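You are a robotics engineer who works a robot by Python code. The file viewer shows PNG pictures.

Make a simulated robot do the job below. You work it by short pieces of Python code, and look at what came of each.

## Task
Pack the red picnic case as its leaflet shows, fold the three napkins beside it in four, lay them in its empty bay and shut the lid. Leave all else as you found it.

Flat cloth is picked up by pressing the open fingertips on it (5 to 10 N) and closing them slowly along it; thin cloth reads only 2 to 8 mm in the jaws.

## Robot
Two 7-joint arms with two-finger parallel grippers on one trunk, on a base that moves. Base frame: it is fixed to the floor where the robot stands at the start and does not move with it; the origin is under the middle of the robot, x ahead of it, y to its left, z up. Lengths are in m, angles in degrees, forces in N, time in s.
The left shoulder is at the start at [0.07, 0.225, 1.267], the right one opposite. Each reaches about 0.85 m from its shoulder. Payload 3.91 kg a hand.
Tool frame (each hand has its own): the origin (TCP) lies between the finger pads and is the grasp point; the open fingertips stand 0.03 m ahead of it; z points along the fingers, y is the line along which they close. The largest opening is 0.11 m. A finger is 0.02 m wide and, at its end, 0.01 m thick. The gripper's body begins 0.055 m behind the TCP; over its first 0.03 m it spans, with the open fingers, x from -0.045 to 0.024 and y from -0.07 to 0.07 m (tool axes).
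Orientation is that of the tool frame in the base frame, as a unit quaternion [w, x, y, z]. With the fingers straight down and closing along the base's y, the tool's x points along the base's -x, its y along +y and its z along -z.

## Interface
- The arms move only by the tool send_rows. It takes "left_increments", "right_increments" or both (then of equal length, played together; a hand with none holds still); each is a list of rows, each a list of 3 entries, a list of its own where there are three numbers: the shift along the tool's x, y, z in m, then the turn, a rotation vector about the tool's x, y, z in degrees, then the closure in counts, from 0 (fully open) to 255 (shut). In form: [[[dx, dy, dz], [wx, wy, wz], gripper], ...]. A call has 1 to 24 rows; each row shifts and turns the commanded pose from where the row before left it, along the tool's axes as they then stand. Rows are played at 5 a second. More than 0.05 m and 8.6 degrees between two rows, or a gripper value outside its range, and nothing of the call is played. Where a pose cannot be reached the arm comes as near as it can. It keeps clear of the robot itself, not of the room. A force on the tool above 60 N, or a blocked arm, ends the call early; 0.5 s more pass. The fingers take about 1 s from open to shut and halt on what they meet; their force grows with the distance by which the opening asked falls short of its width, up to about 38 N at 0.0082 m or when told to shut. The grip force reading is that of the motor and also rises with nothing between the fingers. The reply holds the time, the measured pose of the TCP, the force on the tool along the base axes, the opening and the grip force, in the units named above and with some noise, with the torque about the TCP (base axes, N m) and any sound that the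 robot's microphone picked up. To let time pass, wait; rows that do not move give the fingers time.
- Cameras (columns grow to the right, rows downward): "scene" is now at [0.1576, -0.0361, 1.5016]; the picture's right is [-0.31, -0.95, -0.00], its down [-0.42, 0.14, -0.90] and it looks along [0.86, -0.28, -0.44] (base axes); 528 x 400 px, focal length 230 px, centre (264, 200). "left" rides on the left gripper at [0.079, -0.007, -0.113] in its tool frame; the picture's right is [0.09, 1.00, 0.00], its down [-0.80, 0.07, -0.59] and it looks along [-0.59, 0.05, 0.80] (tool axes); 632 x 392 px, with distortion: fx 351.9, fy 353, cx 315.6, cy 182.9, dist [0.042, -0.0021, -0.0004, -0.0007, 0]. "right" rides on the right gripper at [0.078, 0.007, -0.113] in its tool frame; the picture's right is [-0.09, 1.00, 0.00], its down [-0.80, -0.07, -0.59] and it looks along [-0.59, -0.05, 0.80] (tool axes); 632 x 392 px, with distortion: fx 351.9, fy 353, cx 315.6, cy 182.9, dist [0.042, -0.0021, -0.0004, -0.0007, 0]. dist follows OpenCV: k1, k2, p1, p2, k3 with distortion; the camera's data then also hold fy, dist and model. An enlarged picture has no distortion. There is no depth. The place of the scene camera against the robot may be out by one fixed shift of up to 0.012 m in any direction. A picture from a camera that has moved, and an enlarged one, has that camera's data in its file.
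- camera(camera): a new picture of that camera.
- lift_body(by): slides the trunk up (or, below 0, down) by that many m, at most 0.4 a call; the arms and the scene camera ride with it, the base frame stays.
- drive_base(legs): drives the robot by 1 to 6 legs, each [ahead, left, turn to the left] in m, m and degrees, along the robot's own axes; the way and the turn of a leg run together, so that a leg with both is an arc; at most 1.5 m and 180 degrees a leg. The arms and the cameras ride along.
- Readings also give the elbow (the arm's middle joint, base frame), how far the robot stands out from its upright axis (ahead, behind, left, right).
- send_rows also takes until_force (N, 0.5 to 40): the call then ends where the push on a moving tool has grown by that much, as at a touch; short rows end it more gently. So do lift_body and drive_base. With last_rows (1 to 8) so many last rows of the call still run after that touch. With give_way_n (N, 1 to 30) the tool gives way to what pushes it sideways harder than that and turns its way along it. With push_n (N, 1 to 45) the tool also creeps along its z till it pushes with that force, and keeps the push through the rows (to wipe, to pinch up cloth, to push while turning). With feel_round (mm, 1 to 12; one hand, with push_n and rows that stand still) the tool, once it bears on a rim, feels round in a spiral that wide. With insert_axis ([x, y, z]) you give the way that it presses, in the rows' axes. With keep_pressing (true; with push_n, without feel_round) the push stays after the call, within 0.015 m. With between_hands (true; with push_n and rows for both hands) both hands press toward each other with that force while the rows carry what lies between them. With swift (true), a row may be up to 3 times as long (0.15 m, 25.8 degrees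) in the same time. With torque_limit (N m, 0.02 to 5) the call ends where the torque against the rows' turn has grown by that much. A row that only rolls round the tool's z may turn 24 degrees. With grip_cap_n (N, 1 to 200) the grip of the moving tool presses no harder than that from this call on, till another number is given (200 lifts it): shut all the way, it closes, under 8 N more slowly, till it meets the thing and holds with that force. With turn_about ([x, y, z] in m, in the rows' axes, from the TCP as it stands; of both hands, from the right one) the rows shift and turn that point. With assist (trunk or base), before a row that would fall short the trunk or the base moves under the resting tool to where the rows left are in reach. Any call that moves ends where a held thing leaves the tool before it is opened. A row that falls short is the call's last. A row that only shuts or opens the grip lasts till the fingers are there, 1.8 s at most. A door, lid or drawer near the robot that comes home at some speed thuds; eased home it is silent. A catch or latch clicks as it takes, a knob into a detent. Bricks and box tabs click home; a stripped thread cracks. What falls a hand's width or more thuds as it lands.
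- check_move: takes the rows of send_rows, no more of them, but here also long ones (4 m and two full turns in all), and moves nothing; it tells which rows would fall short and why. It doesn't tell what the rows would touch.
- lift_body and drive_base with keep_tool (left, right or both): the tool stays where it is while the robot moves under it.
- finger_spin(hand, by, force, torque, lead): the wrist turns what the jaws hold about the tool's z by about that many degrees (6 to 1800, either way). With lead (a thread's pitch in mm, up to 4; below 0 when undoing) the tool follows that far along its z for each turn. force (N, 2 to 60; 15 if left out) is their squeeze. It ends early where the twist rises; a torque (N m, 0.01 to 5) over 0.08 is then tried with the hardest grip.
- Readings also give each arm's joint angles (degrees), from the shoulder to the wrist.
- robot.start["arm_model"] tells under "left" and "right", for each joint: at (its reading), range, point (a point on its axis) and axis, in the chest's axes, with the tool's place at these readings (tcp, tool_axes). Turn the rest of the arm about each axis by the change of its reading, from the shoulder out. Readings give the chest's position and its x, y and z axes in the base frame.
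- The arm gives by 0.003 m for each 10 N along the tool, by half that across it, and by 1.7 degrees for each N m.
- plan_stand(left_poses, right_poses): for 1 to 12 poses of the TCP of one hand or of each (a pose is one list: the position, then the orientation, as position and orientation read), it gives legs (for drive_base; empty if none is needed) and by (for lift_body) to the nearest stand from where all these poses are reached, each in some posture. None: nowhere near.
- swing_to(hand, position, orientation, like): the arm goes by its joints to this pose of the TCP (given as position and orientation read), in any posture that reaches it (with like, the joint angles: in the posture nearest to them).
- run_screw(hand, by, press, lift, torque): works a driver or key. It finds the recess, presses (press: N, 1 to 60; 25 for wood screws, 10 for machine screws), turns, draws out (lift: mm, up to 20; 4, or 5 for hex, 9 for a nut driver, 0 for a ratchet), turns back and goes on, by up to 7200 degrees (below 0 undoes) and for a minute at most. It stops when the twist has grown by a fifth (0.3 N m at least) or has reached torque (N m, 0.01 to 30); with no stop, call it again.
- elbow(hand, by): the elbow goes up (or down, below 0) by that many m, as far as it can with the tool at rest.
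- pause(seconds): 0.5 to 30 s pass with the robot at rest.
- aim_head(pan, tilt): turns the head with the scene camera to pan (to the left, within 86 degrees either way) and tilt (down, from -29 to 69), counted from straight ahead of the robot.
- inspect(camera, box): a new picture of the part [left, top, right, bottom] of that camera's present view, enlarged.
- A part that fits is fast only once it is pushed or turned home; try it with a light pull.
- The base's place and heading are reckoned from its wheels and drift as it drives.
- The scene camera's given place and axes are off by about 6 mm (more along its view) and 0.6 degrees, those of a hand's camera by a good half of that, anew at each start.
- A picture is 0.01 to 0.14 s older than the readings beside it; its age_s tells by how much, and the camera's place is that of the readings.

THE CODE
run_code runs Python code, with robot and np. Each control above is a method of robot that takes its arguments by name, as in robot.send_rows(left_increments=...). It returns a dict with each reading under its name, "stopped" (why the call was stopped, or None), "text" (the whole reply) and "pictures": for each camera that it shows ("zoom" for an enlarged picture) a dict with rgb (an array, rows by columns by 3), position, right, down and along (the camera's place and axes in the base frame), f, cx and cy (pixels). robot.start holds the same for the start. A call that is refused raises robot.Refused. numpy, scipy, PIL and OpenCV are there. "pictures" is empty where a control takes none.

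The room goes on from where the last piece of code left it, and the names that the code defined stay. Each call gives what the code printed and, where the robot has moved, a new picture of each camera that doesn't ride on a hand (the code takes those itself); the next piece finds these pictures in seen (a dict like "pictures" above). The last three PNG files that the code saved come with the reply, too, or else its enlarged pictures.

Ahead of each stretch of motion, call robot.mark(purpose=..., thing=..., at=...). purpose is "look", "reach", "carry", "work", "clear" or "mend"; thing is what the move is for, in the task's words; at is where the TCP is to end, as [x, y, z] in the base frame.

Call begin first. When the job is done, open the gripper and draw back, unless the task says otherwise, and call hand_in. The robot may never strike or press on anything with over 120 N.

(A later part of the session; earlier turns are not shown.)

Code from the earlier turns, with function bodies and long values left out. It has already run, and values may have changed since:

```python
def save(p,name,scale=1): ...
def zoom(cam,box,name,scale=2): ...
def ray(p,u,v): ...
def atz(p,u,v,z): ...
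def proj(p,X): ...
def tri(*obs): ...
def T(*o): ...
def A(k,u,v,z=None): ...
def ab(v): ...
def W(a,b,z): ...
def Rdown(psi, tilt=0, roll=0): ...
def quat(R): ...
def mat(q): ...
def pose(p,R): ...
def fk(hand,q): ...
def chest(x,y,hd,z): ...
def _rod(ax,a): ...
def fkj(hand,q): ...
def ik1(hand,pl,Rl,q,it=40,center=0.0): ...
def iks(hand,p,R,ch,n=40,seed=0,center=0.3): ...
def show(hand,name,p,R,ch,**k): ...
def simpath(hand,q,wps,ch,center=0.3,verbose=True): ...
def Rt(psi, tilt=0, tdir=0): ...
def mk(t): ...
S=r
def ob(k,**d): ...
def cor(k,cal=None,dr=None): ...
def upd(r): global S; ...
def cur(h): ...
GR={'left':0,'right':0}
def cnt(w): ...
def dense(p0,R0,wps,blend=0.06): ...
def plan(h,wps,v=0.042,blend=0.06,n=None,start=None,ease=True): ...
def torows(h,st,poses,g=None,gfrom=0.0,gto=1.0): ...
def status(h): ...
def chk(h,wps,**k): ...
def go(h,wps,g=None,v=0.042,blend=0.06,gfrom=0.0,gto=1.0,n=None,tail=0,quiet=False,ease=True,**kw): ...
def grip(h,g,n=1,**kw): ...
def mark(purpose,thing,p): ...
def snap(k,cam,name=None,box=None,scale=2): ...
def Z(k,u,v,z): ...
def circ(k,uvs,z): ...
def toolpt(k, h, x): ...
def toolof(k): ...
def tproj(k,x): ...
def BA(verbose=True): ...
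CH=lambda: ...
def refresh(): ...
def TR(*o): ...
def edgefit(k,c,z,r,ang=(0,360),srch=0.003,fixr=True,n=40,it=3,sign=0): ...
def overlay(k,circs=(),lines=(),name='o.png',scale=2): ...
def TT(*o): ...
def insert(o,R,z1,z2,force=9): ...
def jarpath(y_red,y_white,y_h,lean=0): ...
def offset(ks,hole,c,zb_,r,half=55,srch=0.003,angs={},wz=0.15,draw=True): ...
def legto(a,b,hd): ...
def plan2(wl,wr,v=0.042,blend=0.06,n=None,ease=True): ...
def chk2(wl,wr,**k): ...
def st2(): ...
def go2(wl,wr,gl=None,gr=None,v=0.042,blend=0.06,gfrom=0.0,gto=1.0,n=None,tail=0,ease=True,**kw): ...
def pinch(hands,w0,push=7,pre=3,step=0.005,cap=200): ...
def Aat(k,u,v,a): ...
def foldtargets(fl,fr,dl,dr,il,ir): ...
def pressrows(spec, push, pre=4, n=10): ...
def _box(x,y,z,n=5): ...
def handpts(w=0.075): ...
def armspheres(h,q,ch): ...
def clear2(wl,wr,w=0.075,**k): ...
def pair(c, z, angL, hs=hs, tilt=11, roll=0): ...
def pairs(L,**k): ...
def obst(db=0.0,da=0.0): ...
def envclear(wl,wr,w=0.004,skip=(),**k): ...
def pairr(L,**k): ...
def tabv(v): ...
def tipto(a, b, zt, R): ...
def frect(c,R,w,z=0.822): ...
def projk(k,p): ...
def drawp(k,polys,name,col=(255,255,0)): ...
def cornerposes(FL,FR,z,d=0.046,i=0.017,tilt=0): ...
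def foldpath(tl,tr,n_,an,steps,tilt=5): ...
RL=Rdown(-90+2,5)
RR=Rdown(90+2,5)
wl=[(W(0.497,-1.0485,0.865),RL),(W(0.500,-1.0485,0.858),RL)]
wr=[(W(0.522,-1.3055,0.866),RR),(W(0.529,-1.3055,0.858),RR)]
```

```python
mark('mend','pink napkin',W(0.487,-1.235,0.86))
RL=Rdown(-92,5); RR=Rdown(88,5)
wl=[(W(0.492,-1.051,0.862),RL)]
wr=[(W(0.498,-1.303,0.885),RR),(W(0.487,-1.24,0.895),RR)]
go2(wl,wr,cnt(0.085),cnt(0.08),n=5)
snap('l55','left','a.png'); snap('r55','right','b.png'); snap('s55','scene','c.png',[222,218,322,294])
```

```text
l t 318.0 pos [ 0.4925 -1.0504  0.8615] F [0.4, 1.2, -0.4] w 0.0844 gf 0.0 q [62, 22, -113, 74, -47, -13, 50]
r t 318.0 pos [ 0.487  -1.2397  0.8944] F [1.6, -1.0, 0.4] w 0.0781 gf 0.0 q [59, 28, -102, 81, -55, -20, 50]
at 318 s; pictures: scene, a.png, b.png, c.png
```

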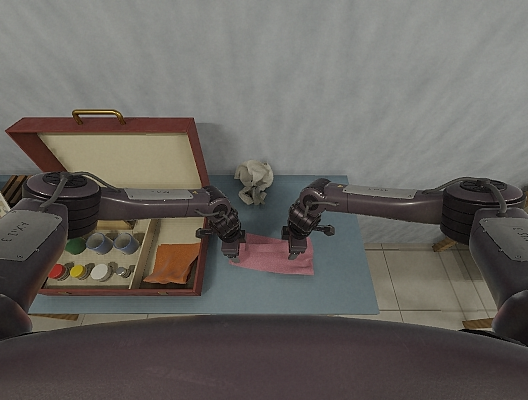

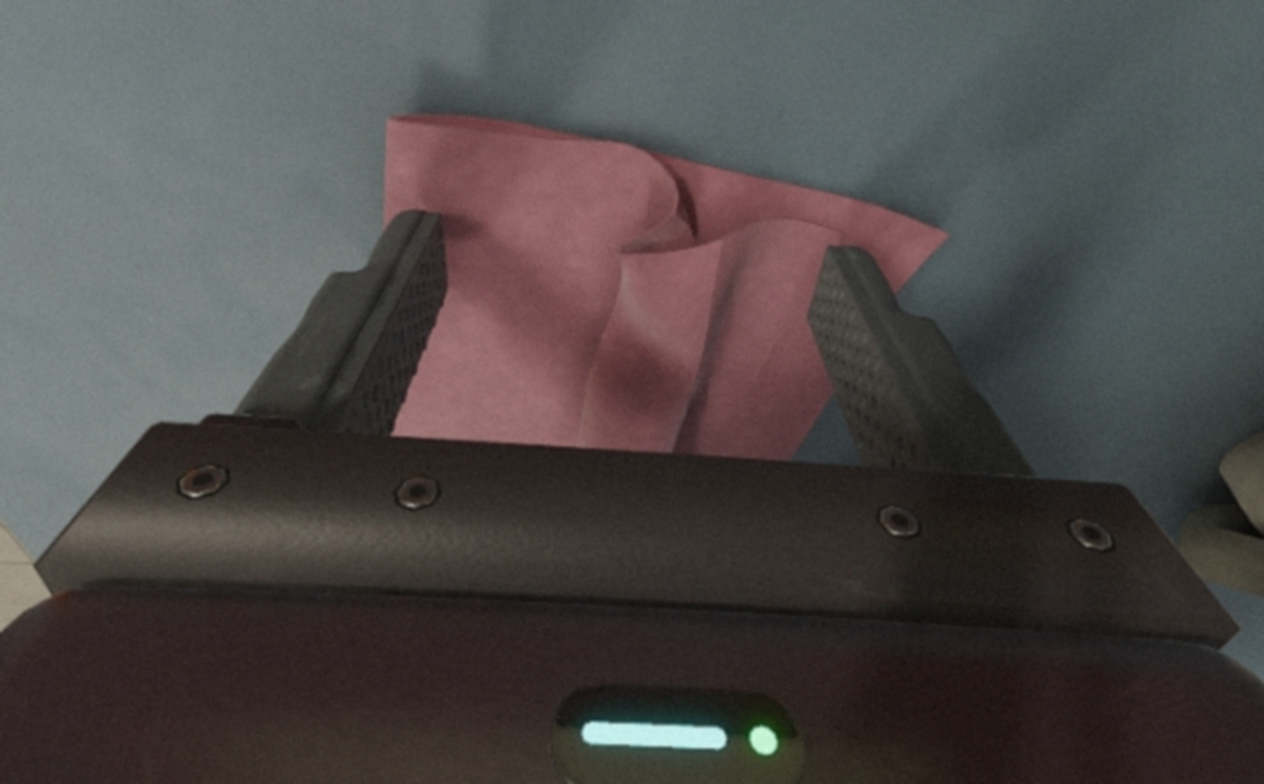

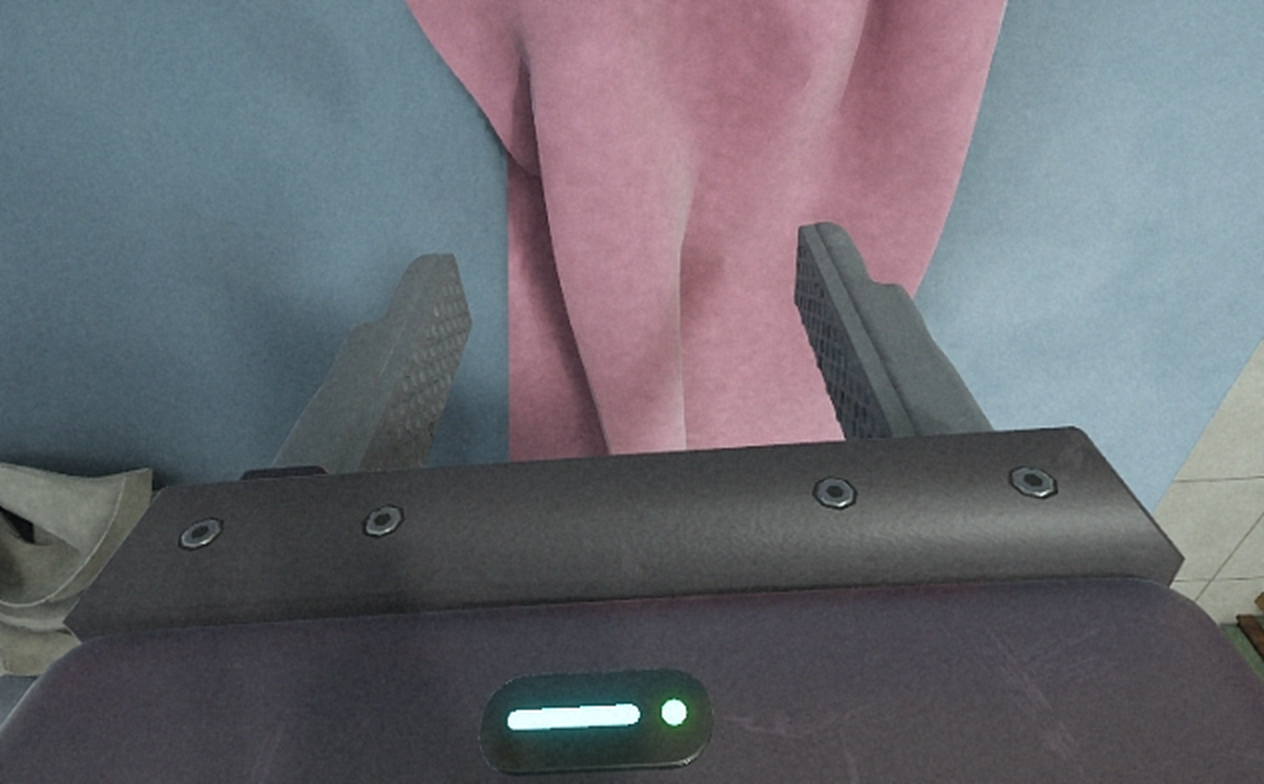

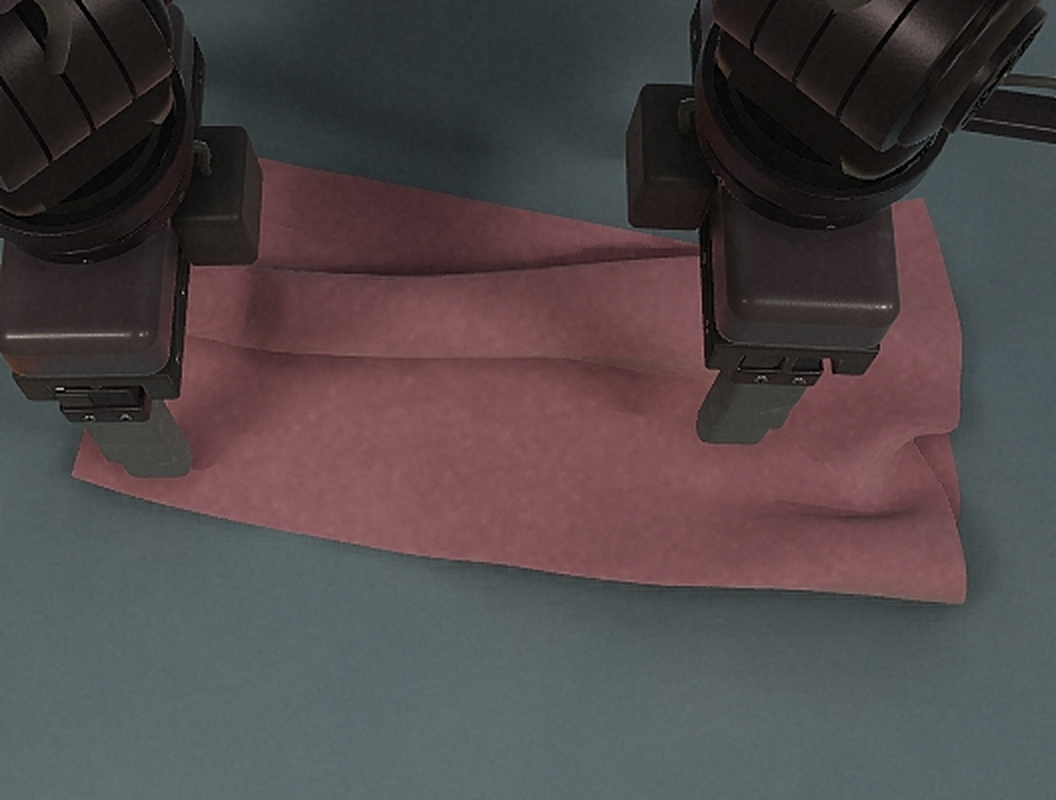

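```python
for z in (0.828,0.838,0.848):
    print(z,'far r',[Z('r55',*uv,z)[:2] for uv in [(528,70),(541,180),(570,330),(608,452)]])
    print(z,'far s',[Z('s54a',*uv,z)[:2] for uv in [(830,260),(740,254),(600,263),(400,277)]])
    print(z,'near r',[Z('r55',*uv,z)[:2] for uv in [(692,180),(680,300),(684,448)]])
    print(z,'near s',[Z('s55',*uv,z)[:2] for uv in [(650,372),(560,358),(400,357)]])
print(TR(('l55',622,253),('l54',628,272)),TR(('l55',718,243),('l54',731,267)))
```

```text
0.828 far r [array([ 0.5067, -1.2758]), array([ 0.5094, -1.2477]), array([ 0.5107, -1.1969]), array([ 0.5067, -1.1393])]
0.828 far s [array([ 0.511 , -1.2801]), array([ 0.5138, -1.2492]), array([ 0.5114, -1.2007]), array([ 0.5076, -1.1318])]
0.828 near r [array([ 0.4692, -1.2428]), array([ 0.4753, -1.204 ]), array([ 0.4788, -1.1378])]
0.828 near s [array([ 0.4725, -1.2154]), array([ 0.478 , -1.1854]), array([ 0.4793, -1.1315])]
0.838 far r [array([ 0.505 , -1.2789]), array([ 0.5075, -1.2524]), array([ 0.5087, -1.2044]), array([ 0.505 , -1.1501])]
0.838 far s [array([ 0.5071, -1.2783]), array([ 0.5098, -1.2479]), array([ 0.5075, -1.2   ]), array([ 0.5037, -1.132 ])]
0.838 near r [array([ 0.4696, -1.2477]), array([ 0.4754, -1.2112]), array([ 0.4787, -1.1487])]
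0.838 near s [array([ 0.4691, -1.2145]), array([ 0.4745, -1.1849]), array([ 0.4758, -1.1316])]
0.848 far r [array([ 0.5032, -1.282 ]), array([ 0.5057, -1.2571]), array([ 0.5068, -1.212 ]), array([ 0.5033, -1.1609])]
0.848 far s [array([ 0.5032, -1.2766]), array([ 0.5059, -1.2465]), array([ 0.5036, -1.1993]), array([ 0.4999, -1.1321])]
0.848 near r [array([ 0.47  , -1.2527]), array([ 0.4754, -1.2184]), array([ 0.4785, -1.1597])]
0.848 near s [array([ 0.4657, -1.2136]), array([ 0.471 , -1.1843]), array([ 0.4723, -1.1318])]
(array([ 0.4887, -1.0537,  0.8243]), [0.0001, 0.0001]) (array([ 0.509 , -1.0427,  0.8353]), [0.0003, 0.0003])
at 318 s; pictures: none, as the robot has not moved
```

```python
mark('mend','pink napkin',W(0.495,-1.15,0.855))
wl=[(W(0.499,-1.054,0.8552),RL)]; wr=[(W(0.492,-1.238,0.8552),RR)]
go2(wl,wr,cnt(0.07),cnt(0.064),n=4,tail=1)
rl=[[[0,0,0],[0,0,0],cnt(w)] for w in np.linspace(0.07,0,9)[1:]]; rl[-1][2]=255
rr=[[[0,0,0],[0,0,0],cnt(w)] for w in np.linspace(0.064,0,9)[1:]]; rr[-1][2]=255
upd(robot.send_rows(left_increments=rl+[rl[-1]],right_increments=rr+[rr[-1]])); GR['left']=255; GR['right']=255
st2()
snap('l56','left','a.png'); snap('r56','right','b.png'); snap('s56','scene','c.png',[222,218,322,294])
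```

```text
l t 319.2 pos [ 0.4985 -1.0532  0.8554] F [-0.8, 0.5, 1.2] w 0.0694 gf 0.1 q [61, 20, -113, 71, -47, -12, 49]
r t 319.2 pos [ 0.4918 -1.2377  0.855 ] F [0.8, -0.3, 0.6] w 0.0641 gf 0.2 q [56, 24, -103, 72, -50, -18, 45]
l t 332.4 pos [ 0.4989 -1.0538  0.8558] F [1.2, 0.3, 1.8] w 0.0024 gf 29.5 q [62, 20, -112, 71, -47, -12, 49]
r t 332.4 pos [ 0.4918 -1.2375  0.8554] F [0.6, 0.8, 1.0] w 0.0023 gf 8.8 q [57, 24, -105, 72, -50, -17, 46]
at 332 s; pictures: scene, a.png, b.png, c.png
```

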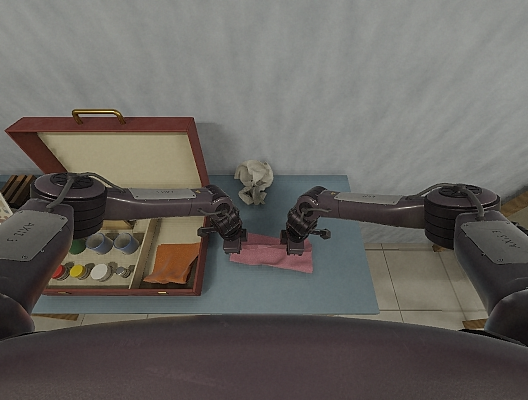

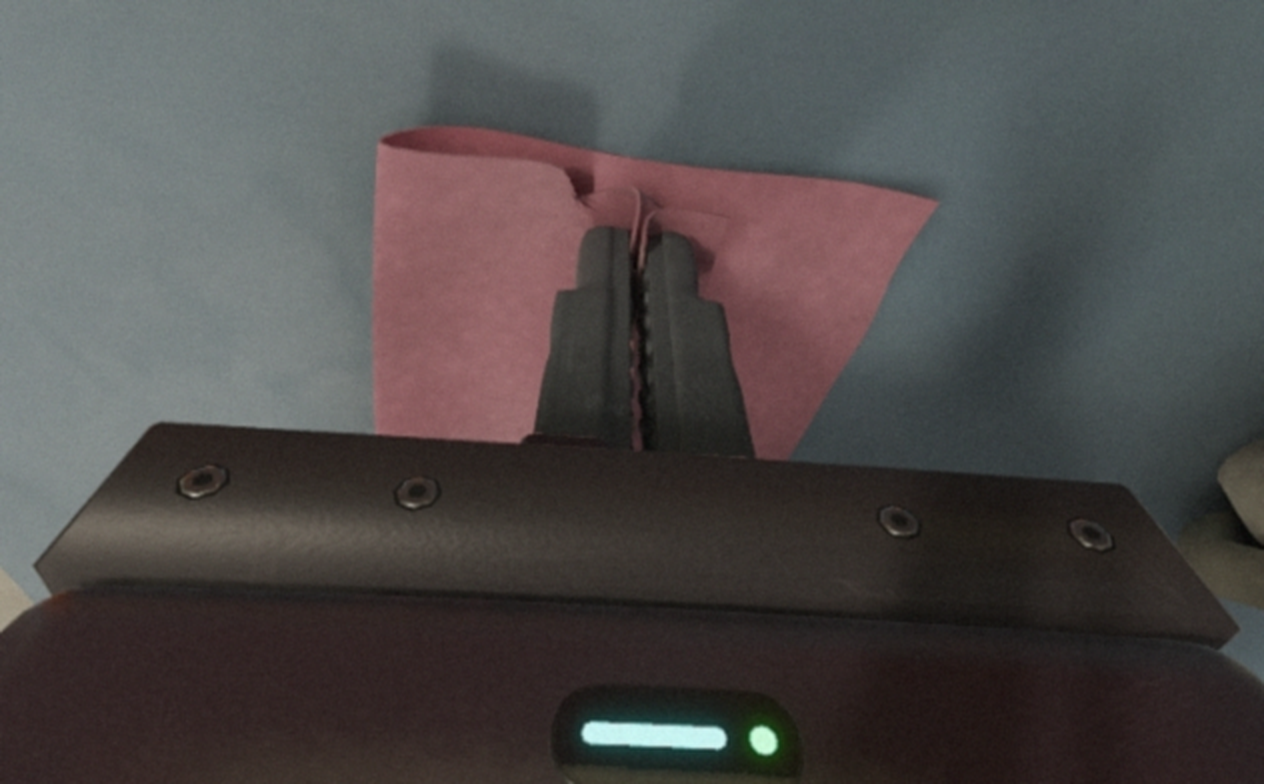

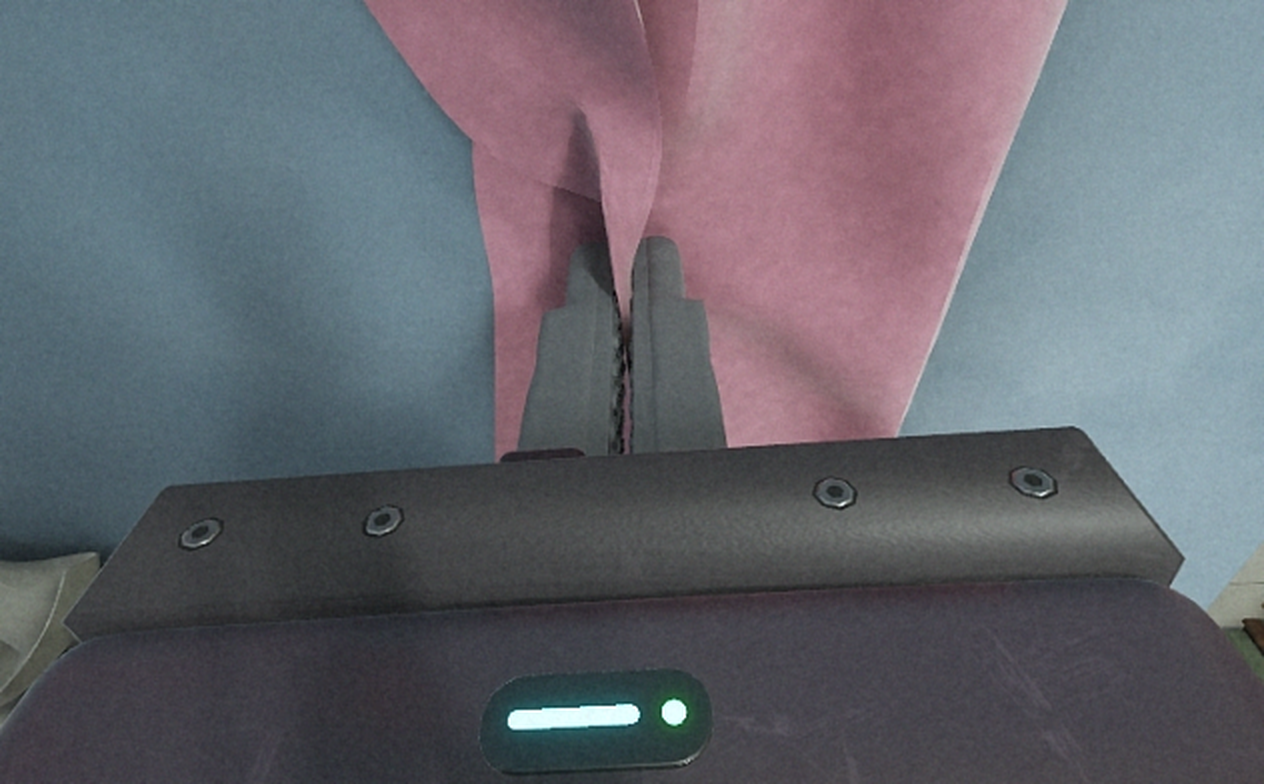

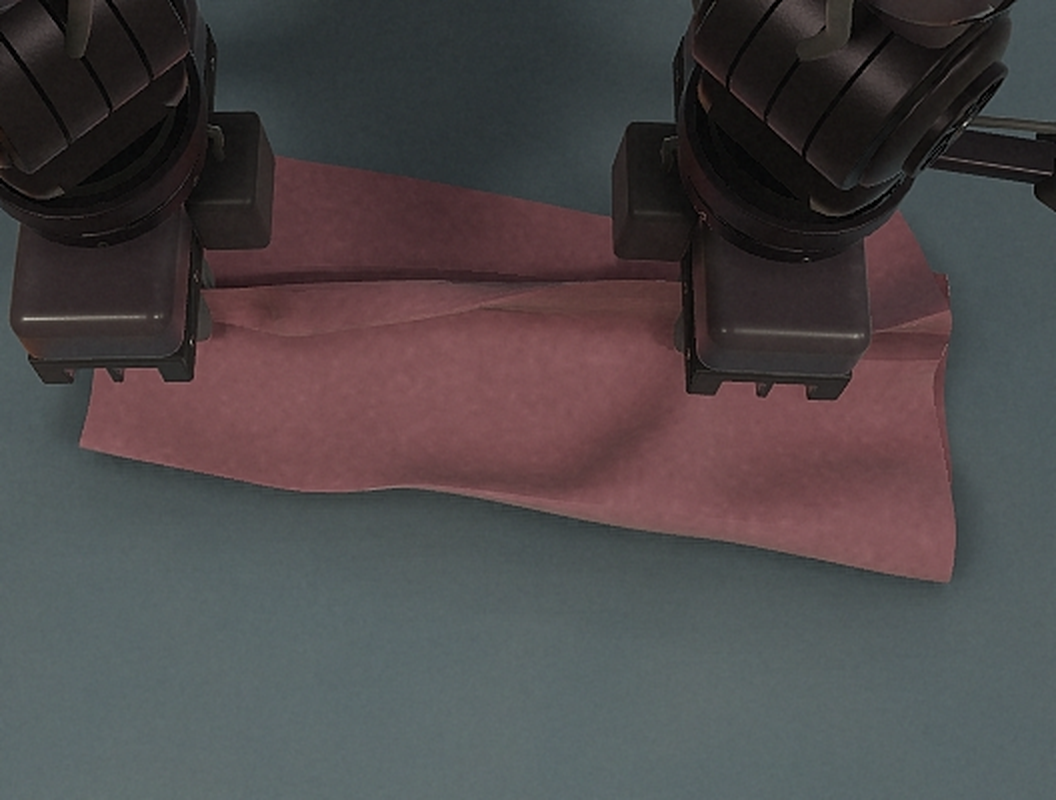

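```python
bc=-1.146; hs_=0.0945
wl,wr=pairr([(0.47,bc,0.93,0),(0.42,bc,1.05,0),(0.355,bc,1.115,0)],tilt=10,hs=hs_)
ok=chk2(wl,wr); envclear(wl,wr)
mark('mend','pink napkin',W(0.355,bc,1.115))
if ok:
    go2(wl,wr,255,255,v=0.03)
    snap('l57','left','a.png'); snap('r57','right','b.png'); snap('s57','scene','c.png',[190,195,350,316])
```

```text
check: 9 every row is in reach
near: {('left', 'table'): (0.024, 0), ('right', 'table'): (0.024, 0)}
l t 335.3 pos [ 0.353  -1.0527  1.1141] F [2.9, -1.1, 0.9] w 0.0024 gf 29.3 q [84, 42, -101, 137, -72, -15, 92]
r t 335.3 pos [ 0.3541 -1.2406  1.1143] F [1.1, 2.4, -0.3] w 0.0023 gf 8.8 q [83, 48, -100, 137, -73, -14, 86]
at 337 s; pictures: scene, a.png, b.png, c.png
```

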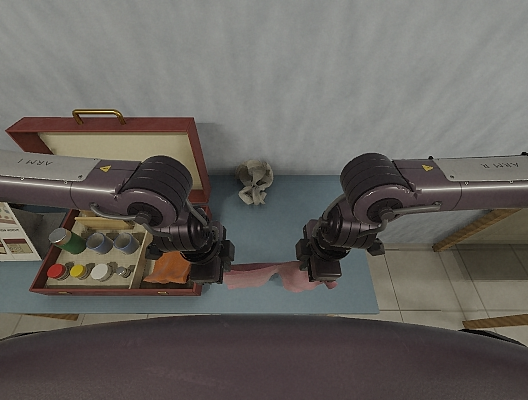

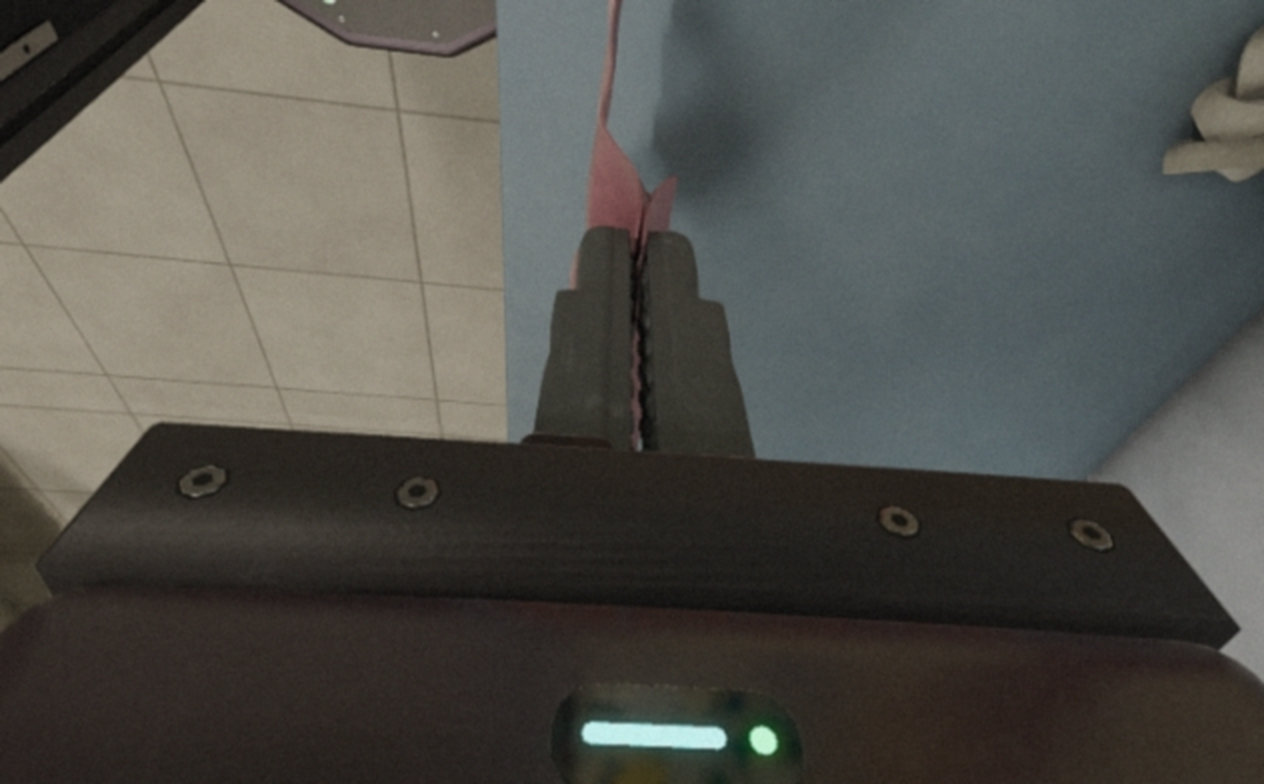

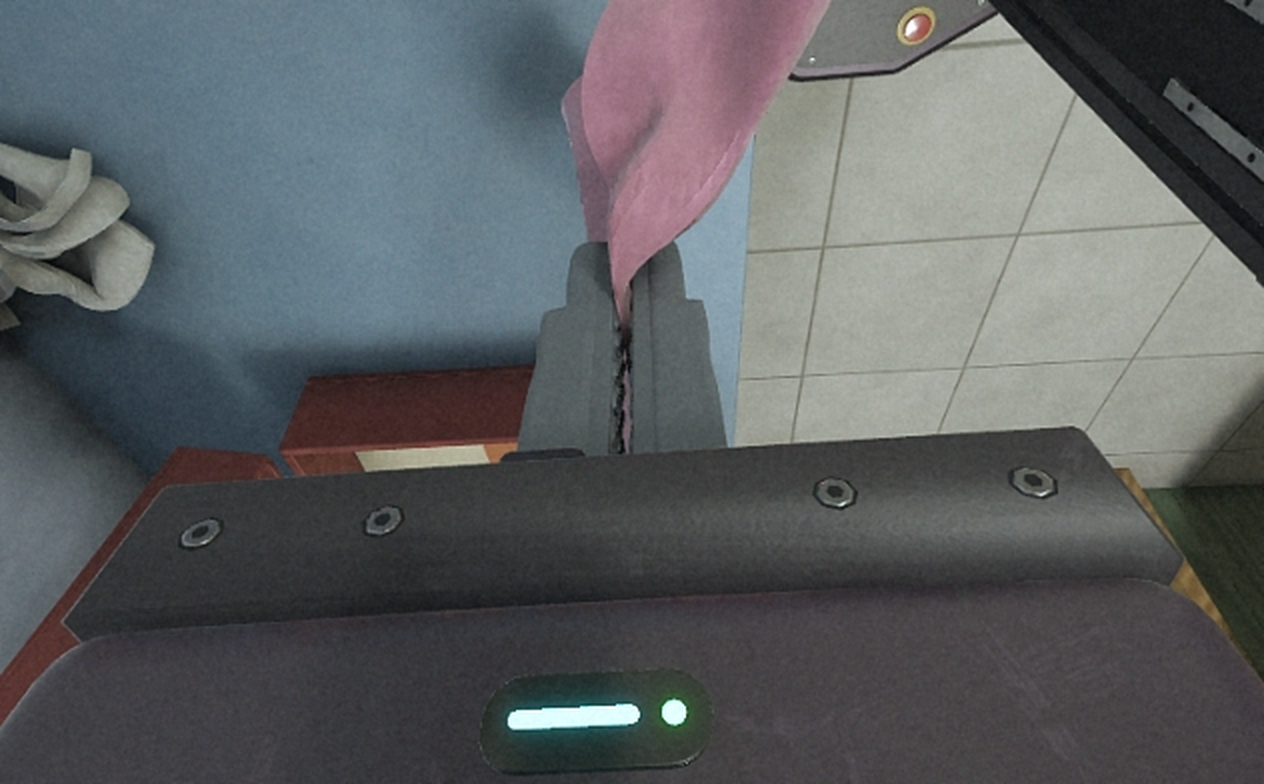

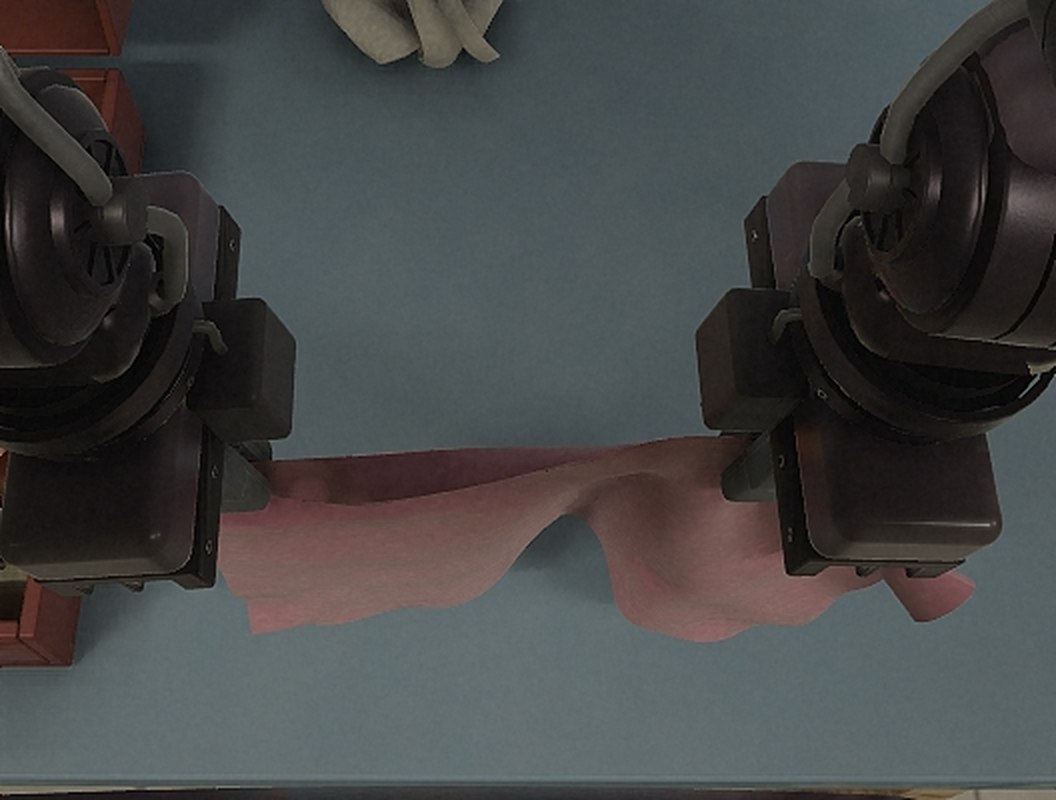

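```python
bc=-1.14
wl,wr=pairr([(0.358,-1.146,1.068,0),(0.40,bc,1.04,5),(0.47,bc,0.99,10),(0.545,bc,0.92,10),(0.59,bc,0.872,3)],tilt=10,hs=hs_+0.002)
ok=chk2(wl,wr); envclear(wl,wr)
mark('mend','pink napkin',W(0.59,bc,0.872))
if ok:
    go2(wl,wr,255,255,v=0.03)
    snap('l58','left','a.png'); snap('r58','right','b.png'); snap('s58','scene','c.png',[205,195,365,316])
```

```text
check: 10 every row is in reach
near: {('left', 'table'): (0.0207, 9), ('right', 'table'): (0.0207, 9)}
l t 341.0 pos [ 0.5899 -1.0451  0.8726] F [2.1, -2.5, 2.2] w 0.0024 gf 30.0 q [64, 12, -112, 48, -49, 8, 41]
r t 341.0 pos [ 0.5892 -1.2352  0.8718] F [-0.5, 3.3, -0.7] w 0.0023 gf 9.1 q [64, 11, -111, 46, -50, 8, 38]
at 341 s; pictures: scene, a.png, b.png, c.png
```

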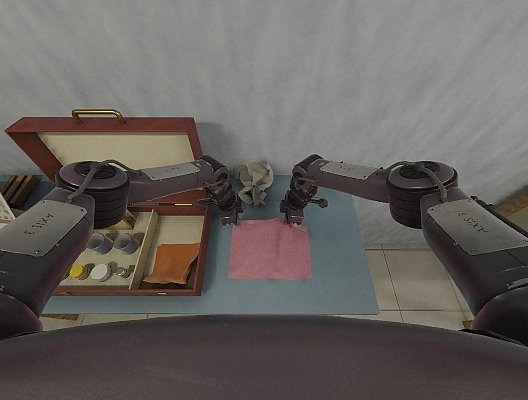

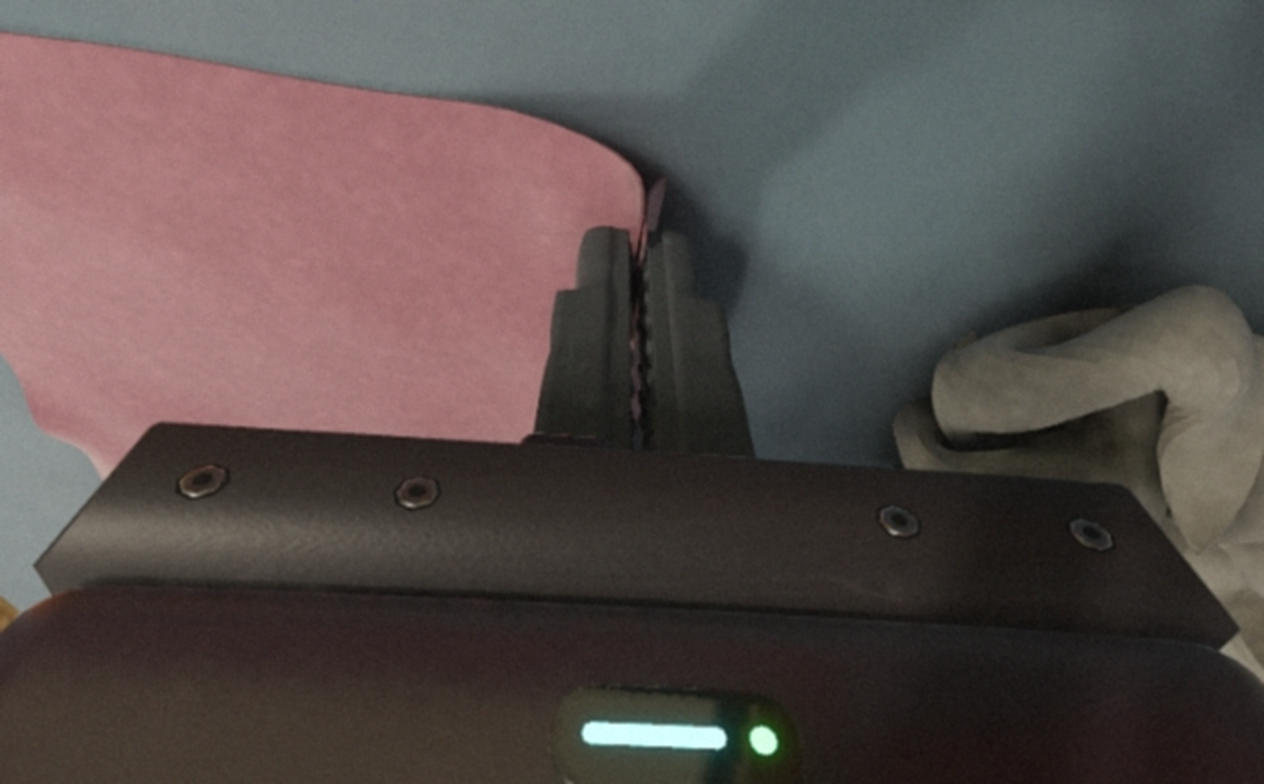

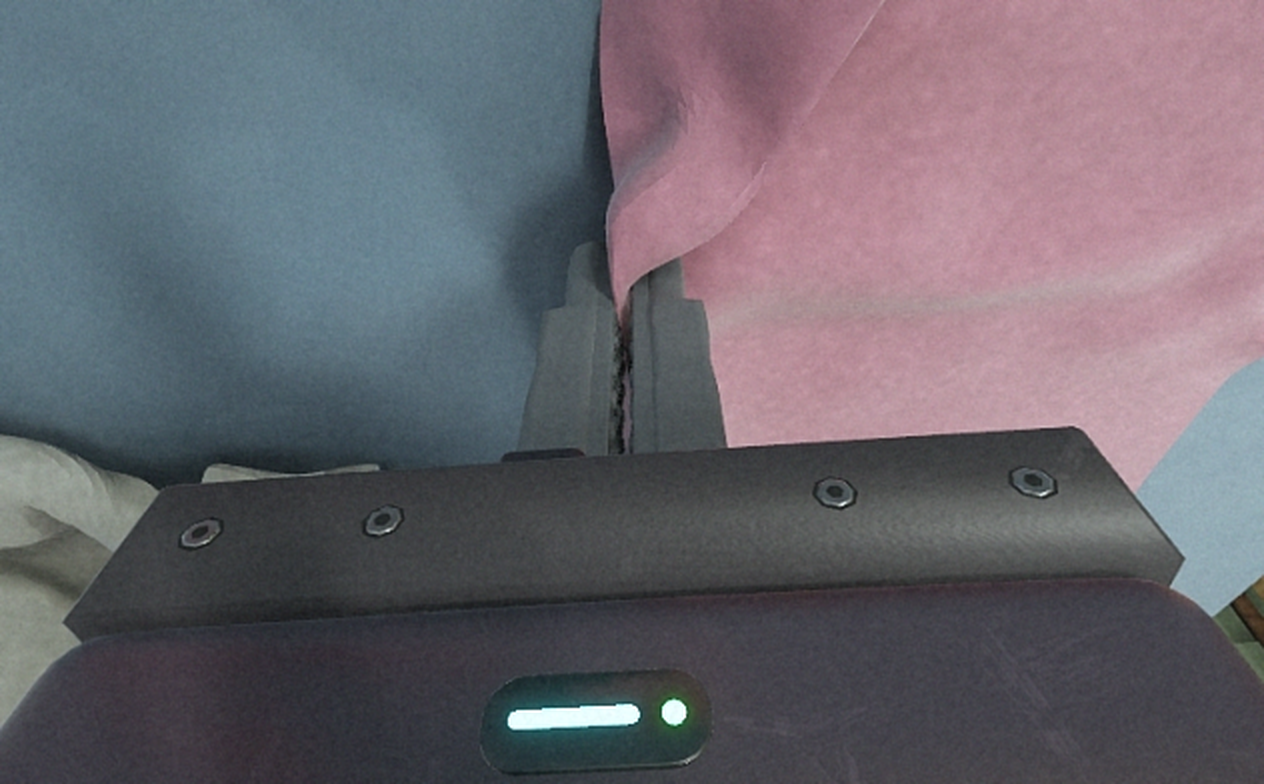

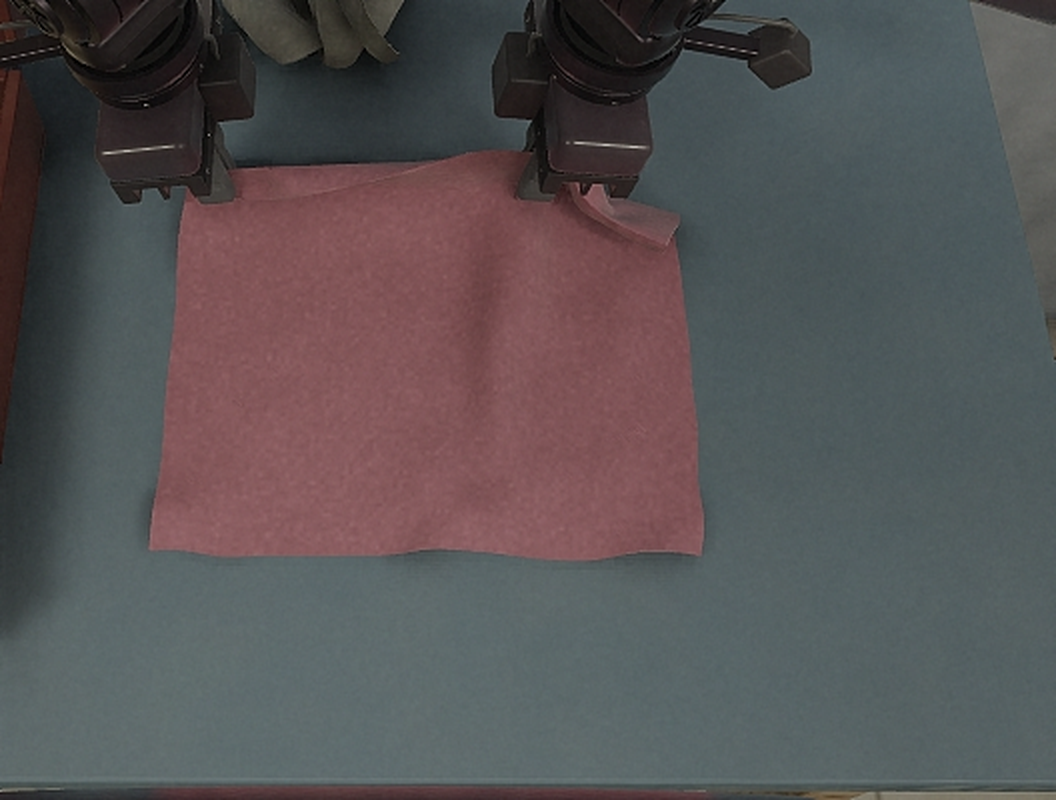

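```python
snap('s58a','scene','a.png',[280,210,320,240])
NLp=Z('s58',150,549,0.822); NRp=Z('s58',702,554,0.822); print(NLp,NRp,np.linalg.norm(NLp-NRp))
print([Z('s58',*uv,0.821)[:2] for uv in [(260,556),(560,560),(168,380),(182,210),(692,380),(680,260)]])
for z in (0.825,0.84,0.855): print(z,Z('s58',668,246,z),Z('s58',680,215,z),Z('s58',600,220,z),Z('r58',880,5,z),Z('r58',600,5,z))
```

```text
[ 0.3925 -1.0226  0.822 ] [ 0.3849 -1.3034  0.822 ] 0.2809465812053629
[array([ 0.3883, -1.0786]), array([ 0.3835, -1.2311]), array([ 0.4817, -1.0263]), array([ 0.5829, -1.0284]), array([ 0.4765, -1.3098]), array([ 0.5465, -1.3117])]
0.825 [ 0.5534 -1.3051  0.825 ] [ 0.5725 -1.3142  0.825 ] [ 0.5702 -1.2681  0.825 ] [ 0.5311 -1.2783  0.825 ] [ 0.5871 -1.2847  0.825 ]
0.84 [ 0.5468 -1.302   0.84  ] [ 0.5655 -1.3109  0.84  ] [ 0.5633 -1.2657  0.84  ] [ 0.5368 -1.2841  0.84  ] [ 0.5871 -1.2898  0.84  ]
0.855 [ 0.5402 -1.2989  0.855 ] [ 0.5585 -1.3077  0.855 ] [ 0.5563 -1.2633  0.855 ] [ 0.5425 -1.2898  0.855 ] [ 0.5871 -1.2949  0.855 ]
at 341 s; pictures: a.png
```

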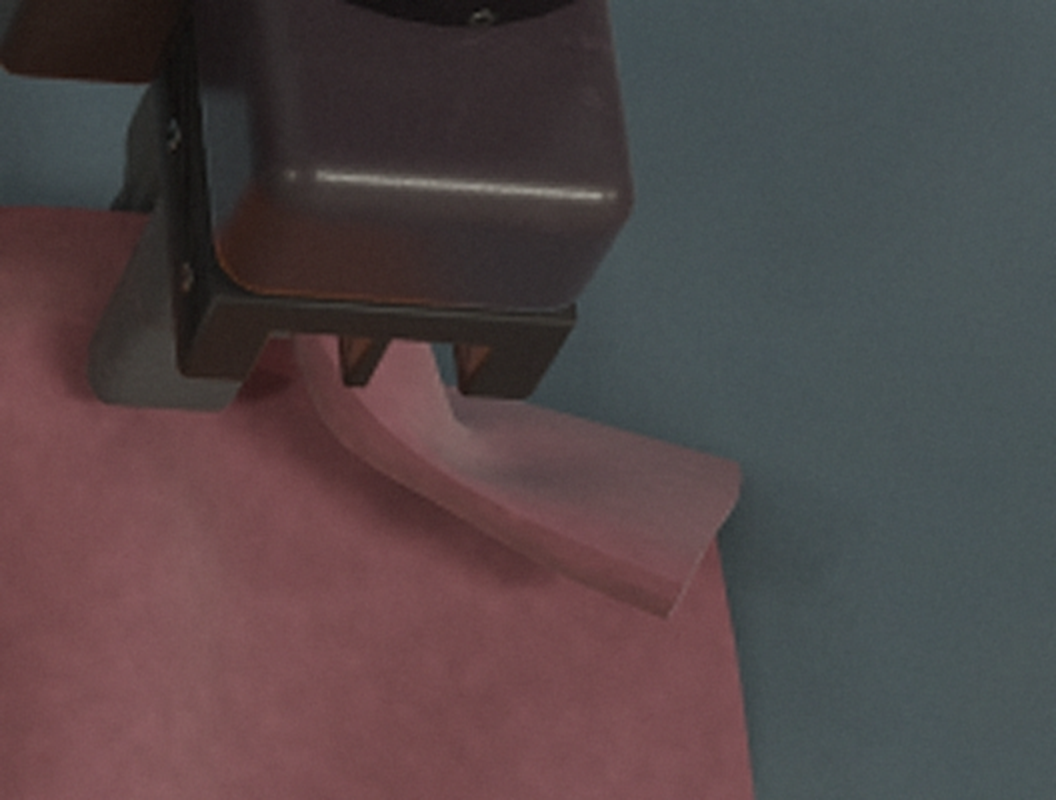

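```python
_,w1=pairr([(0.59,bc,0.872,12)],tilt=10,hs=0.095); w0,_=pairr([(0.59,bc,0.872,12)],tilt=10,hs=0.095)
print(tabv(w0[0][1][:,2]),tabv(Rdown(-90,10,12)[:,2]),tabv(w1[0][1][:,2]),tabv(Rdown(90,10,12)[:,2]))
def Rside(h,tilt,lean,dyaw=0):  # lean>0: tips toward the robot
    s=1 if tabv(Rdown(-90,0,10)[:,2])[0]<0 else -1
    return Rdown(-90+dyaw,tilt,s*lean) if h=='left' else Rdown(90+dyaw,tilt,-s*lean)
print(tabv(Rside('left',10,12)[:,2]),tabv(Rside('right',10,12)[:,2]))
wl=[(W(0.598,-1.047,0.868),Rside('left',10,8))]; wr=[(W(0.606,-1.233,0.874),Rside('right',14,10,40))]
print(chk2(wl,wr)); envclear(wl,wr)
```

```text
[-0.2048 -0.1736 -0.9633] [-0.2079 -0.1699 -0.9633] [-0.2048  0.1736 -0.9633] [ 0.2079  0.1699 -0.9633]
[-0.2079 -0.1699 -0.9633] [-0.2079  0.1699 -0.9633]
check: 8 every row is in reach
True
near: {('left', 'table'): (0.0153, 7), ('left', 'lid side'): (0.016, 7), ('right', 'table'): (0.0204, 4)}
at 341 s; pictures: scene
```

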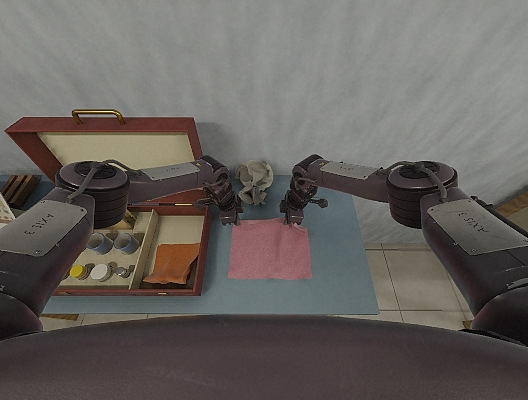

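```python
wl=[(W(0.596,-1.05,0.866),Rside('left',7,3))]; wr=[(W(0.604,-1.234,0.872),Rside('right',14,10,40))]
ok=chk2(wl,wr); envclear(wl,wr)
mark('mend','pink napkin',W(0.6,-1.234,0.872))
if ok:
    go2(wl,wr,255,255)
    snap('r59','right','b.png'); snap('s59','scene','c.png',[205,195,365,316])
```

```text
check: 8 every row is in reach
near: {('left', 'table'): (0.015, 7), ('right', 'table'): (0.0185, 7)}
l t 345.8 pos [ 0.5983 -1.05    0.8668] F [1.7, -2.2, 4.9] w 0.0024 gf 30.1 q [64, 7, -114, 40, -51, 9, 40]
r t 345.8 pos [ 0.6073 -1.2334  0.8697] F [0.3, 3.7, -0.3] w 0.0028 gf 10.8 q [49, -8, -5, 7, -20, -72, -104]
at 346 s; pictures: scene, b.png, c.png
```

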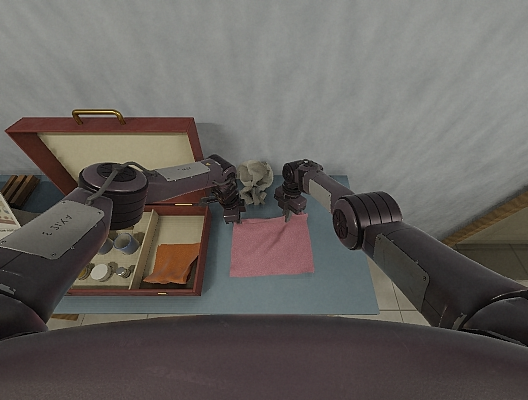

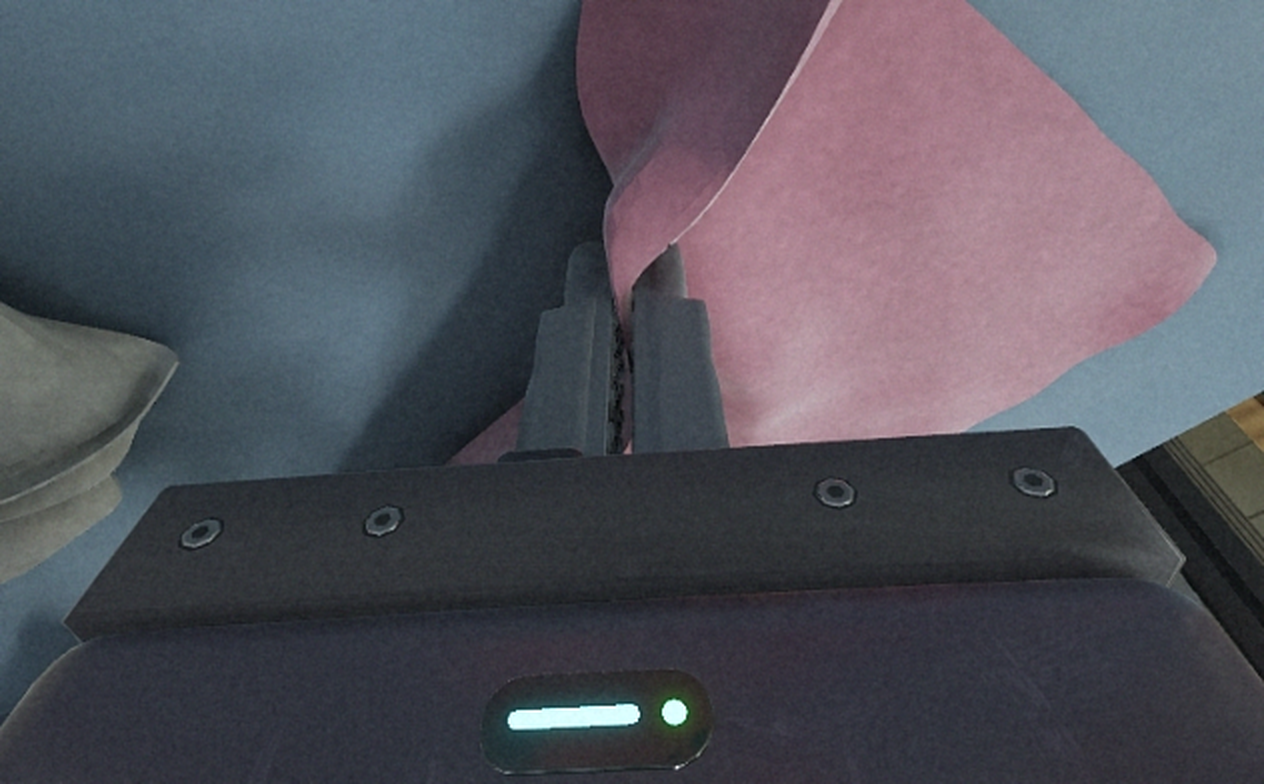

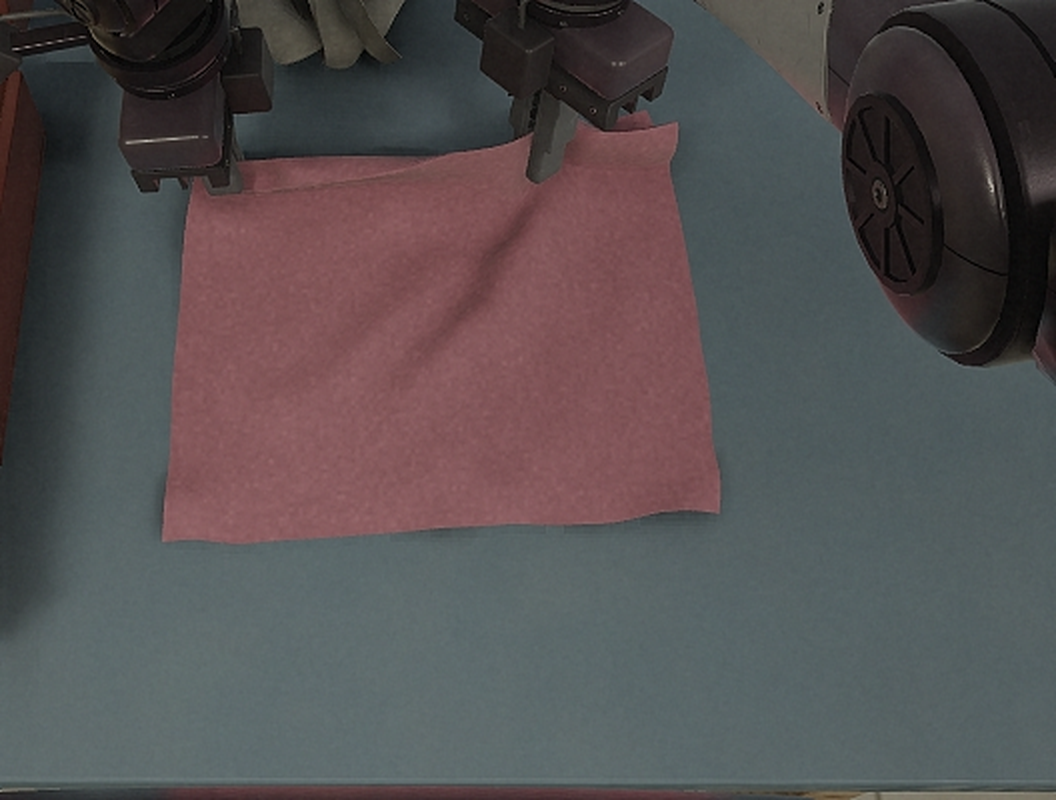

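```python
NLp=Z('s59',163,541,0.822)[:2]; NRp=Z('s59',720,513,0.822)[:2]; print(NLp,NRp,np.linalg.norm(NLp-NRp),S['right_elbow'],ab(S['chest position']))
sl=Z('s59',182,260,0.821)[:2]; sr=Z('s59',688,260,0.821)[:2]
ul=(sl-NLp)/np.linalg.norm(sl-NLp); ur=(sr-NRp)/np.linalg.norm(sr-NRp); print(ul,ur)
ML=NLp+0.146*ul+0.017*np.array([ul[1],-ul[0]]); MR=NRp+0.146*ur-0.017*np.array([ur[1],-ur[0]]); print(ML,MR)
al=np.degrees(np.arctan2(ul[1],ul[0])); ar=np.degrees(np.arctan2(ur[1],ur[0]))
RL=Rdown(-90+al,5); RR=Rdown(90+ar,5)
mark('clear','pink napkin',W(0.595,-1.14,0.9))
wl=[(W(0.594,-1.05,0.868),Rside('left',7,0))]; wr=[(W(0.603,-1.234,0.873),Rside('right',14,7,38))]
go2(wl,wr,cnt(0.06),cnt(0.06),n=3,tail=1)
wl=[(W(0.585,-1.05,0.915),Rside('left',7,0)),(tipto(*ML,0.885,RL),RL)]; wr=[(W(0.592,-1.24,0.925),Rside('right',10,0,25)),(tipto(*MR,0.885,RR),RR)]
ok=chk2(wl,wr); envclear(wl,wr,w=0.074)
mark('reach','pink napkin',W(0.545,-1.17,0.85))
if ok:
    go2(wl,wr,cnt(0.074),cnt(0.074),v=0.03)
    print(S['right_elbow'])
    snap('l60','left','a.png'); snap('r60','right','b.png'); snap('s60','scene','c.png',[205,195,365,316])
```

```text
[ 0.3965 -1.0289] [ 0.4054 -1.3154] 0.28666839893488916 [0.84, -1.086, 1.264] [ 0.0774 -1.1334  1.442 ]
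[ 1.     -0.0073] [ 1.     -0.0067]
[ 0.5424 -1.0469] [ 0.5515 -1.2994]
l t 347.6 pos [ 0.5925 -1.0487  0.8663] F [2.2, 2.3, 1.4] w 0.0602 gf 0.1 q [64, 10, -113, 48, -49, 2, 43]
r t 347.6 pos [ 0.5998 -1.237   0.8752] F [1.9, -0.5, 0.7] w 0.0598 gf 0.0 q [39, -4, -6, 26, -36, -76, -88]
check: 8 every row is in reach
near: {('left', 'table'): (0.0227, 0)}
l t 350.9 pos [ 0.5419 -1.0439  0.9154] F [1.2, 1.7, 0.7] w 0.0732 gf 0.1 q [70, 22, -112, 74, -53, -7, 53]
r t 350.9 pos [ 0.552  -1.3011  0.9157] F [1.2, -0.1, -0.3] w 0.0738 gf 0.1 q [9, -2, 2, 77, -38, -85, -54]
[0.692, -1.18, 1.149]
at 351 s; pictures: scene, a.png, b.png, c.png
```

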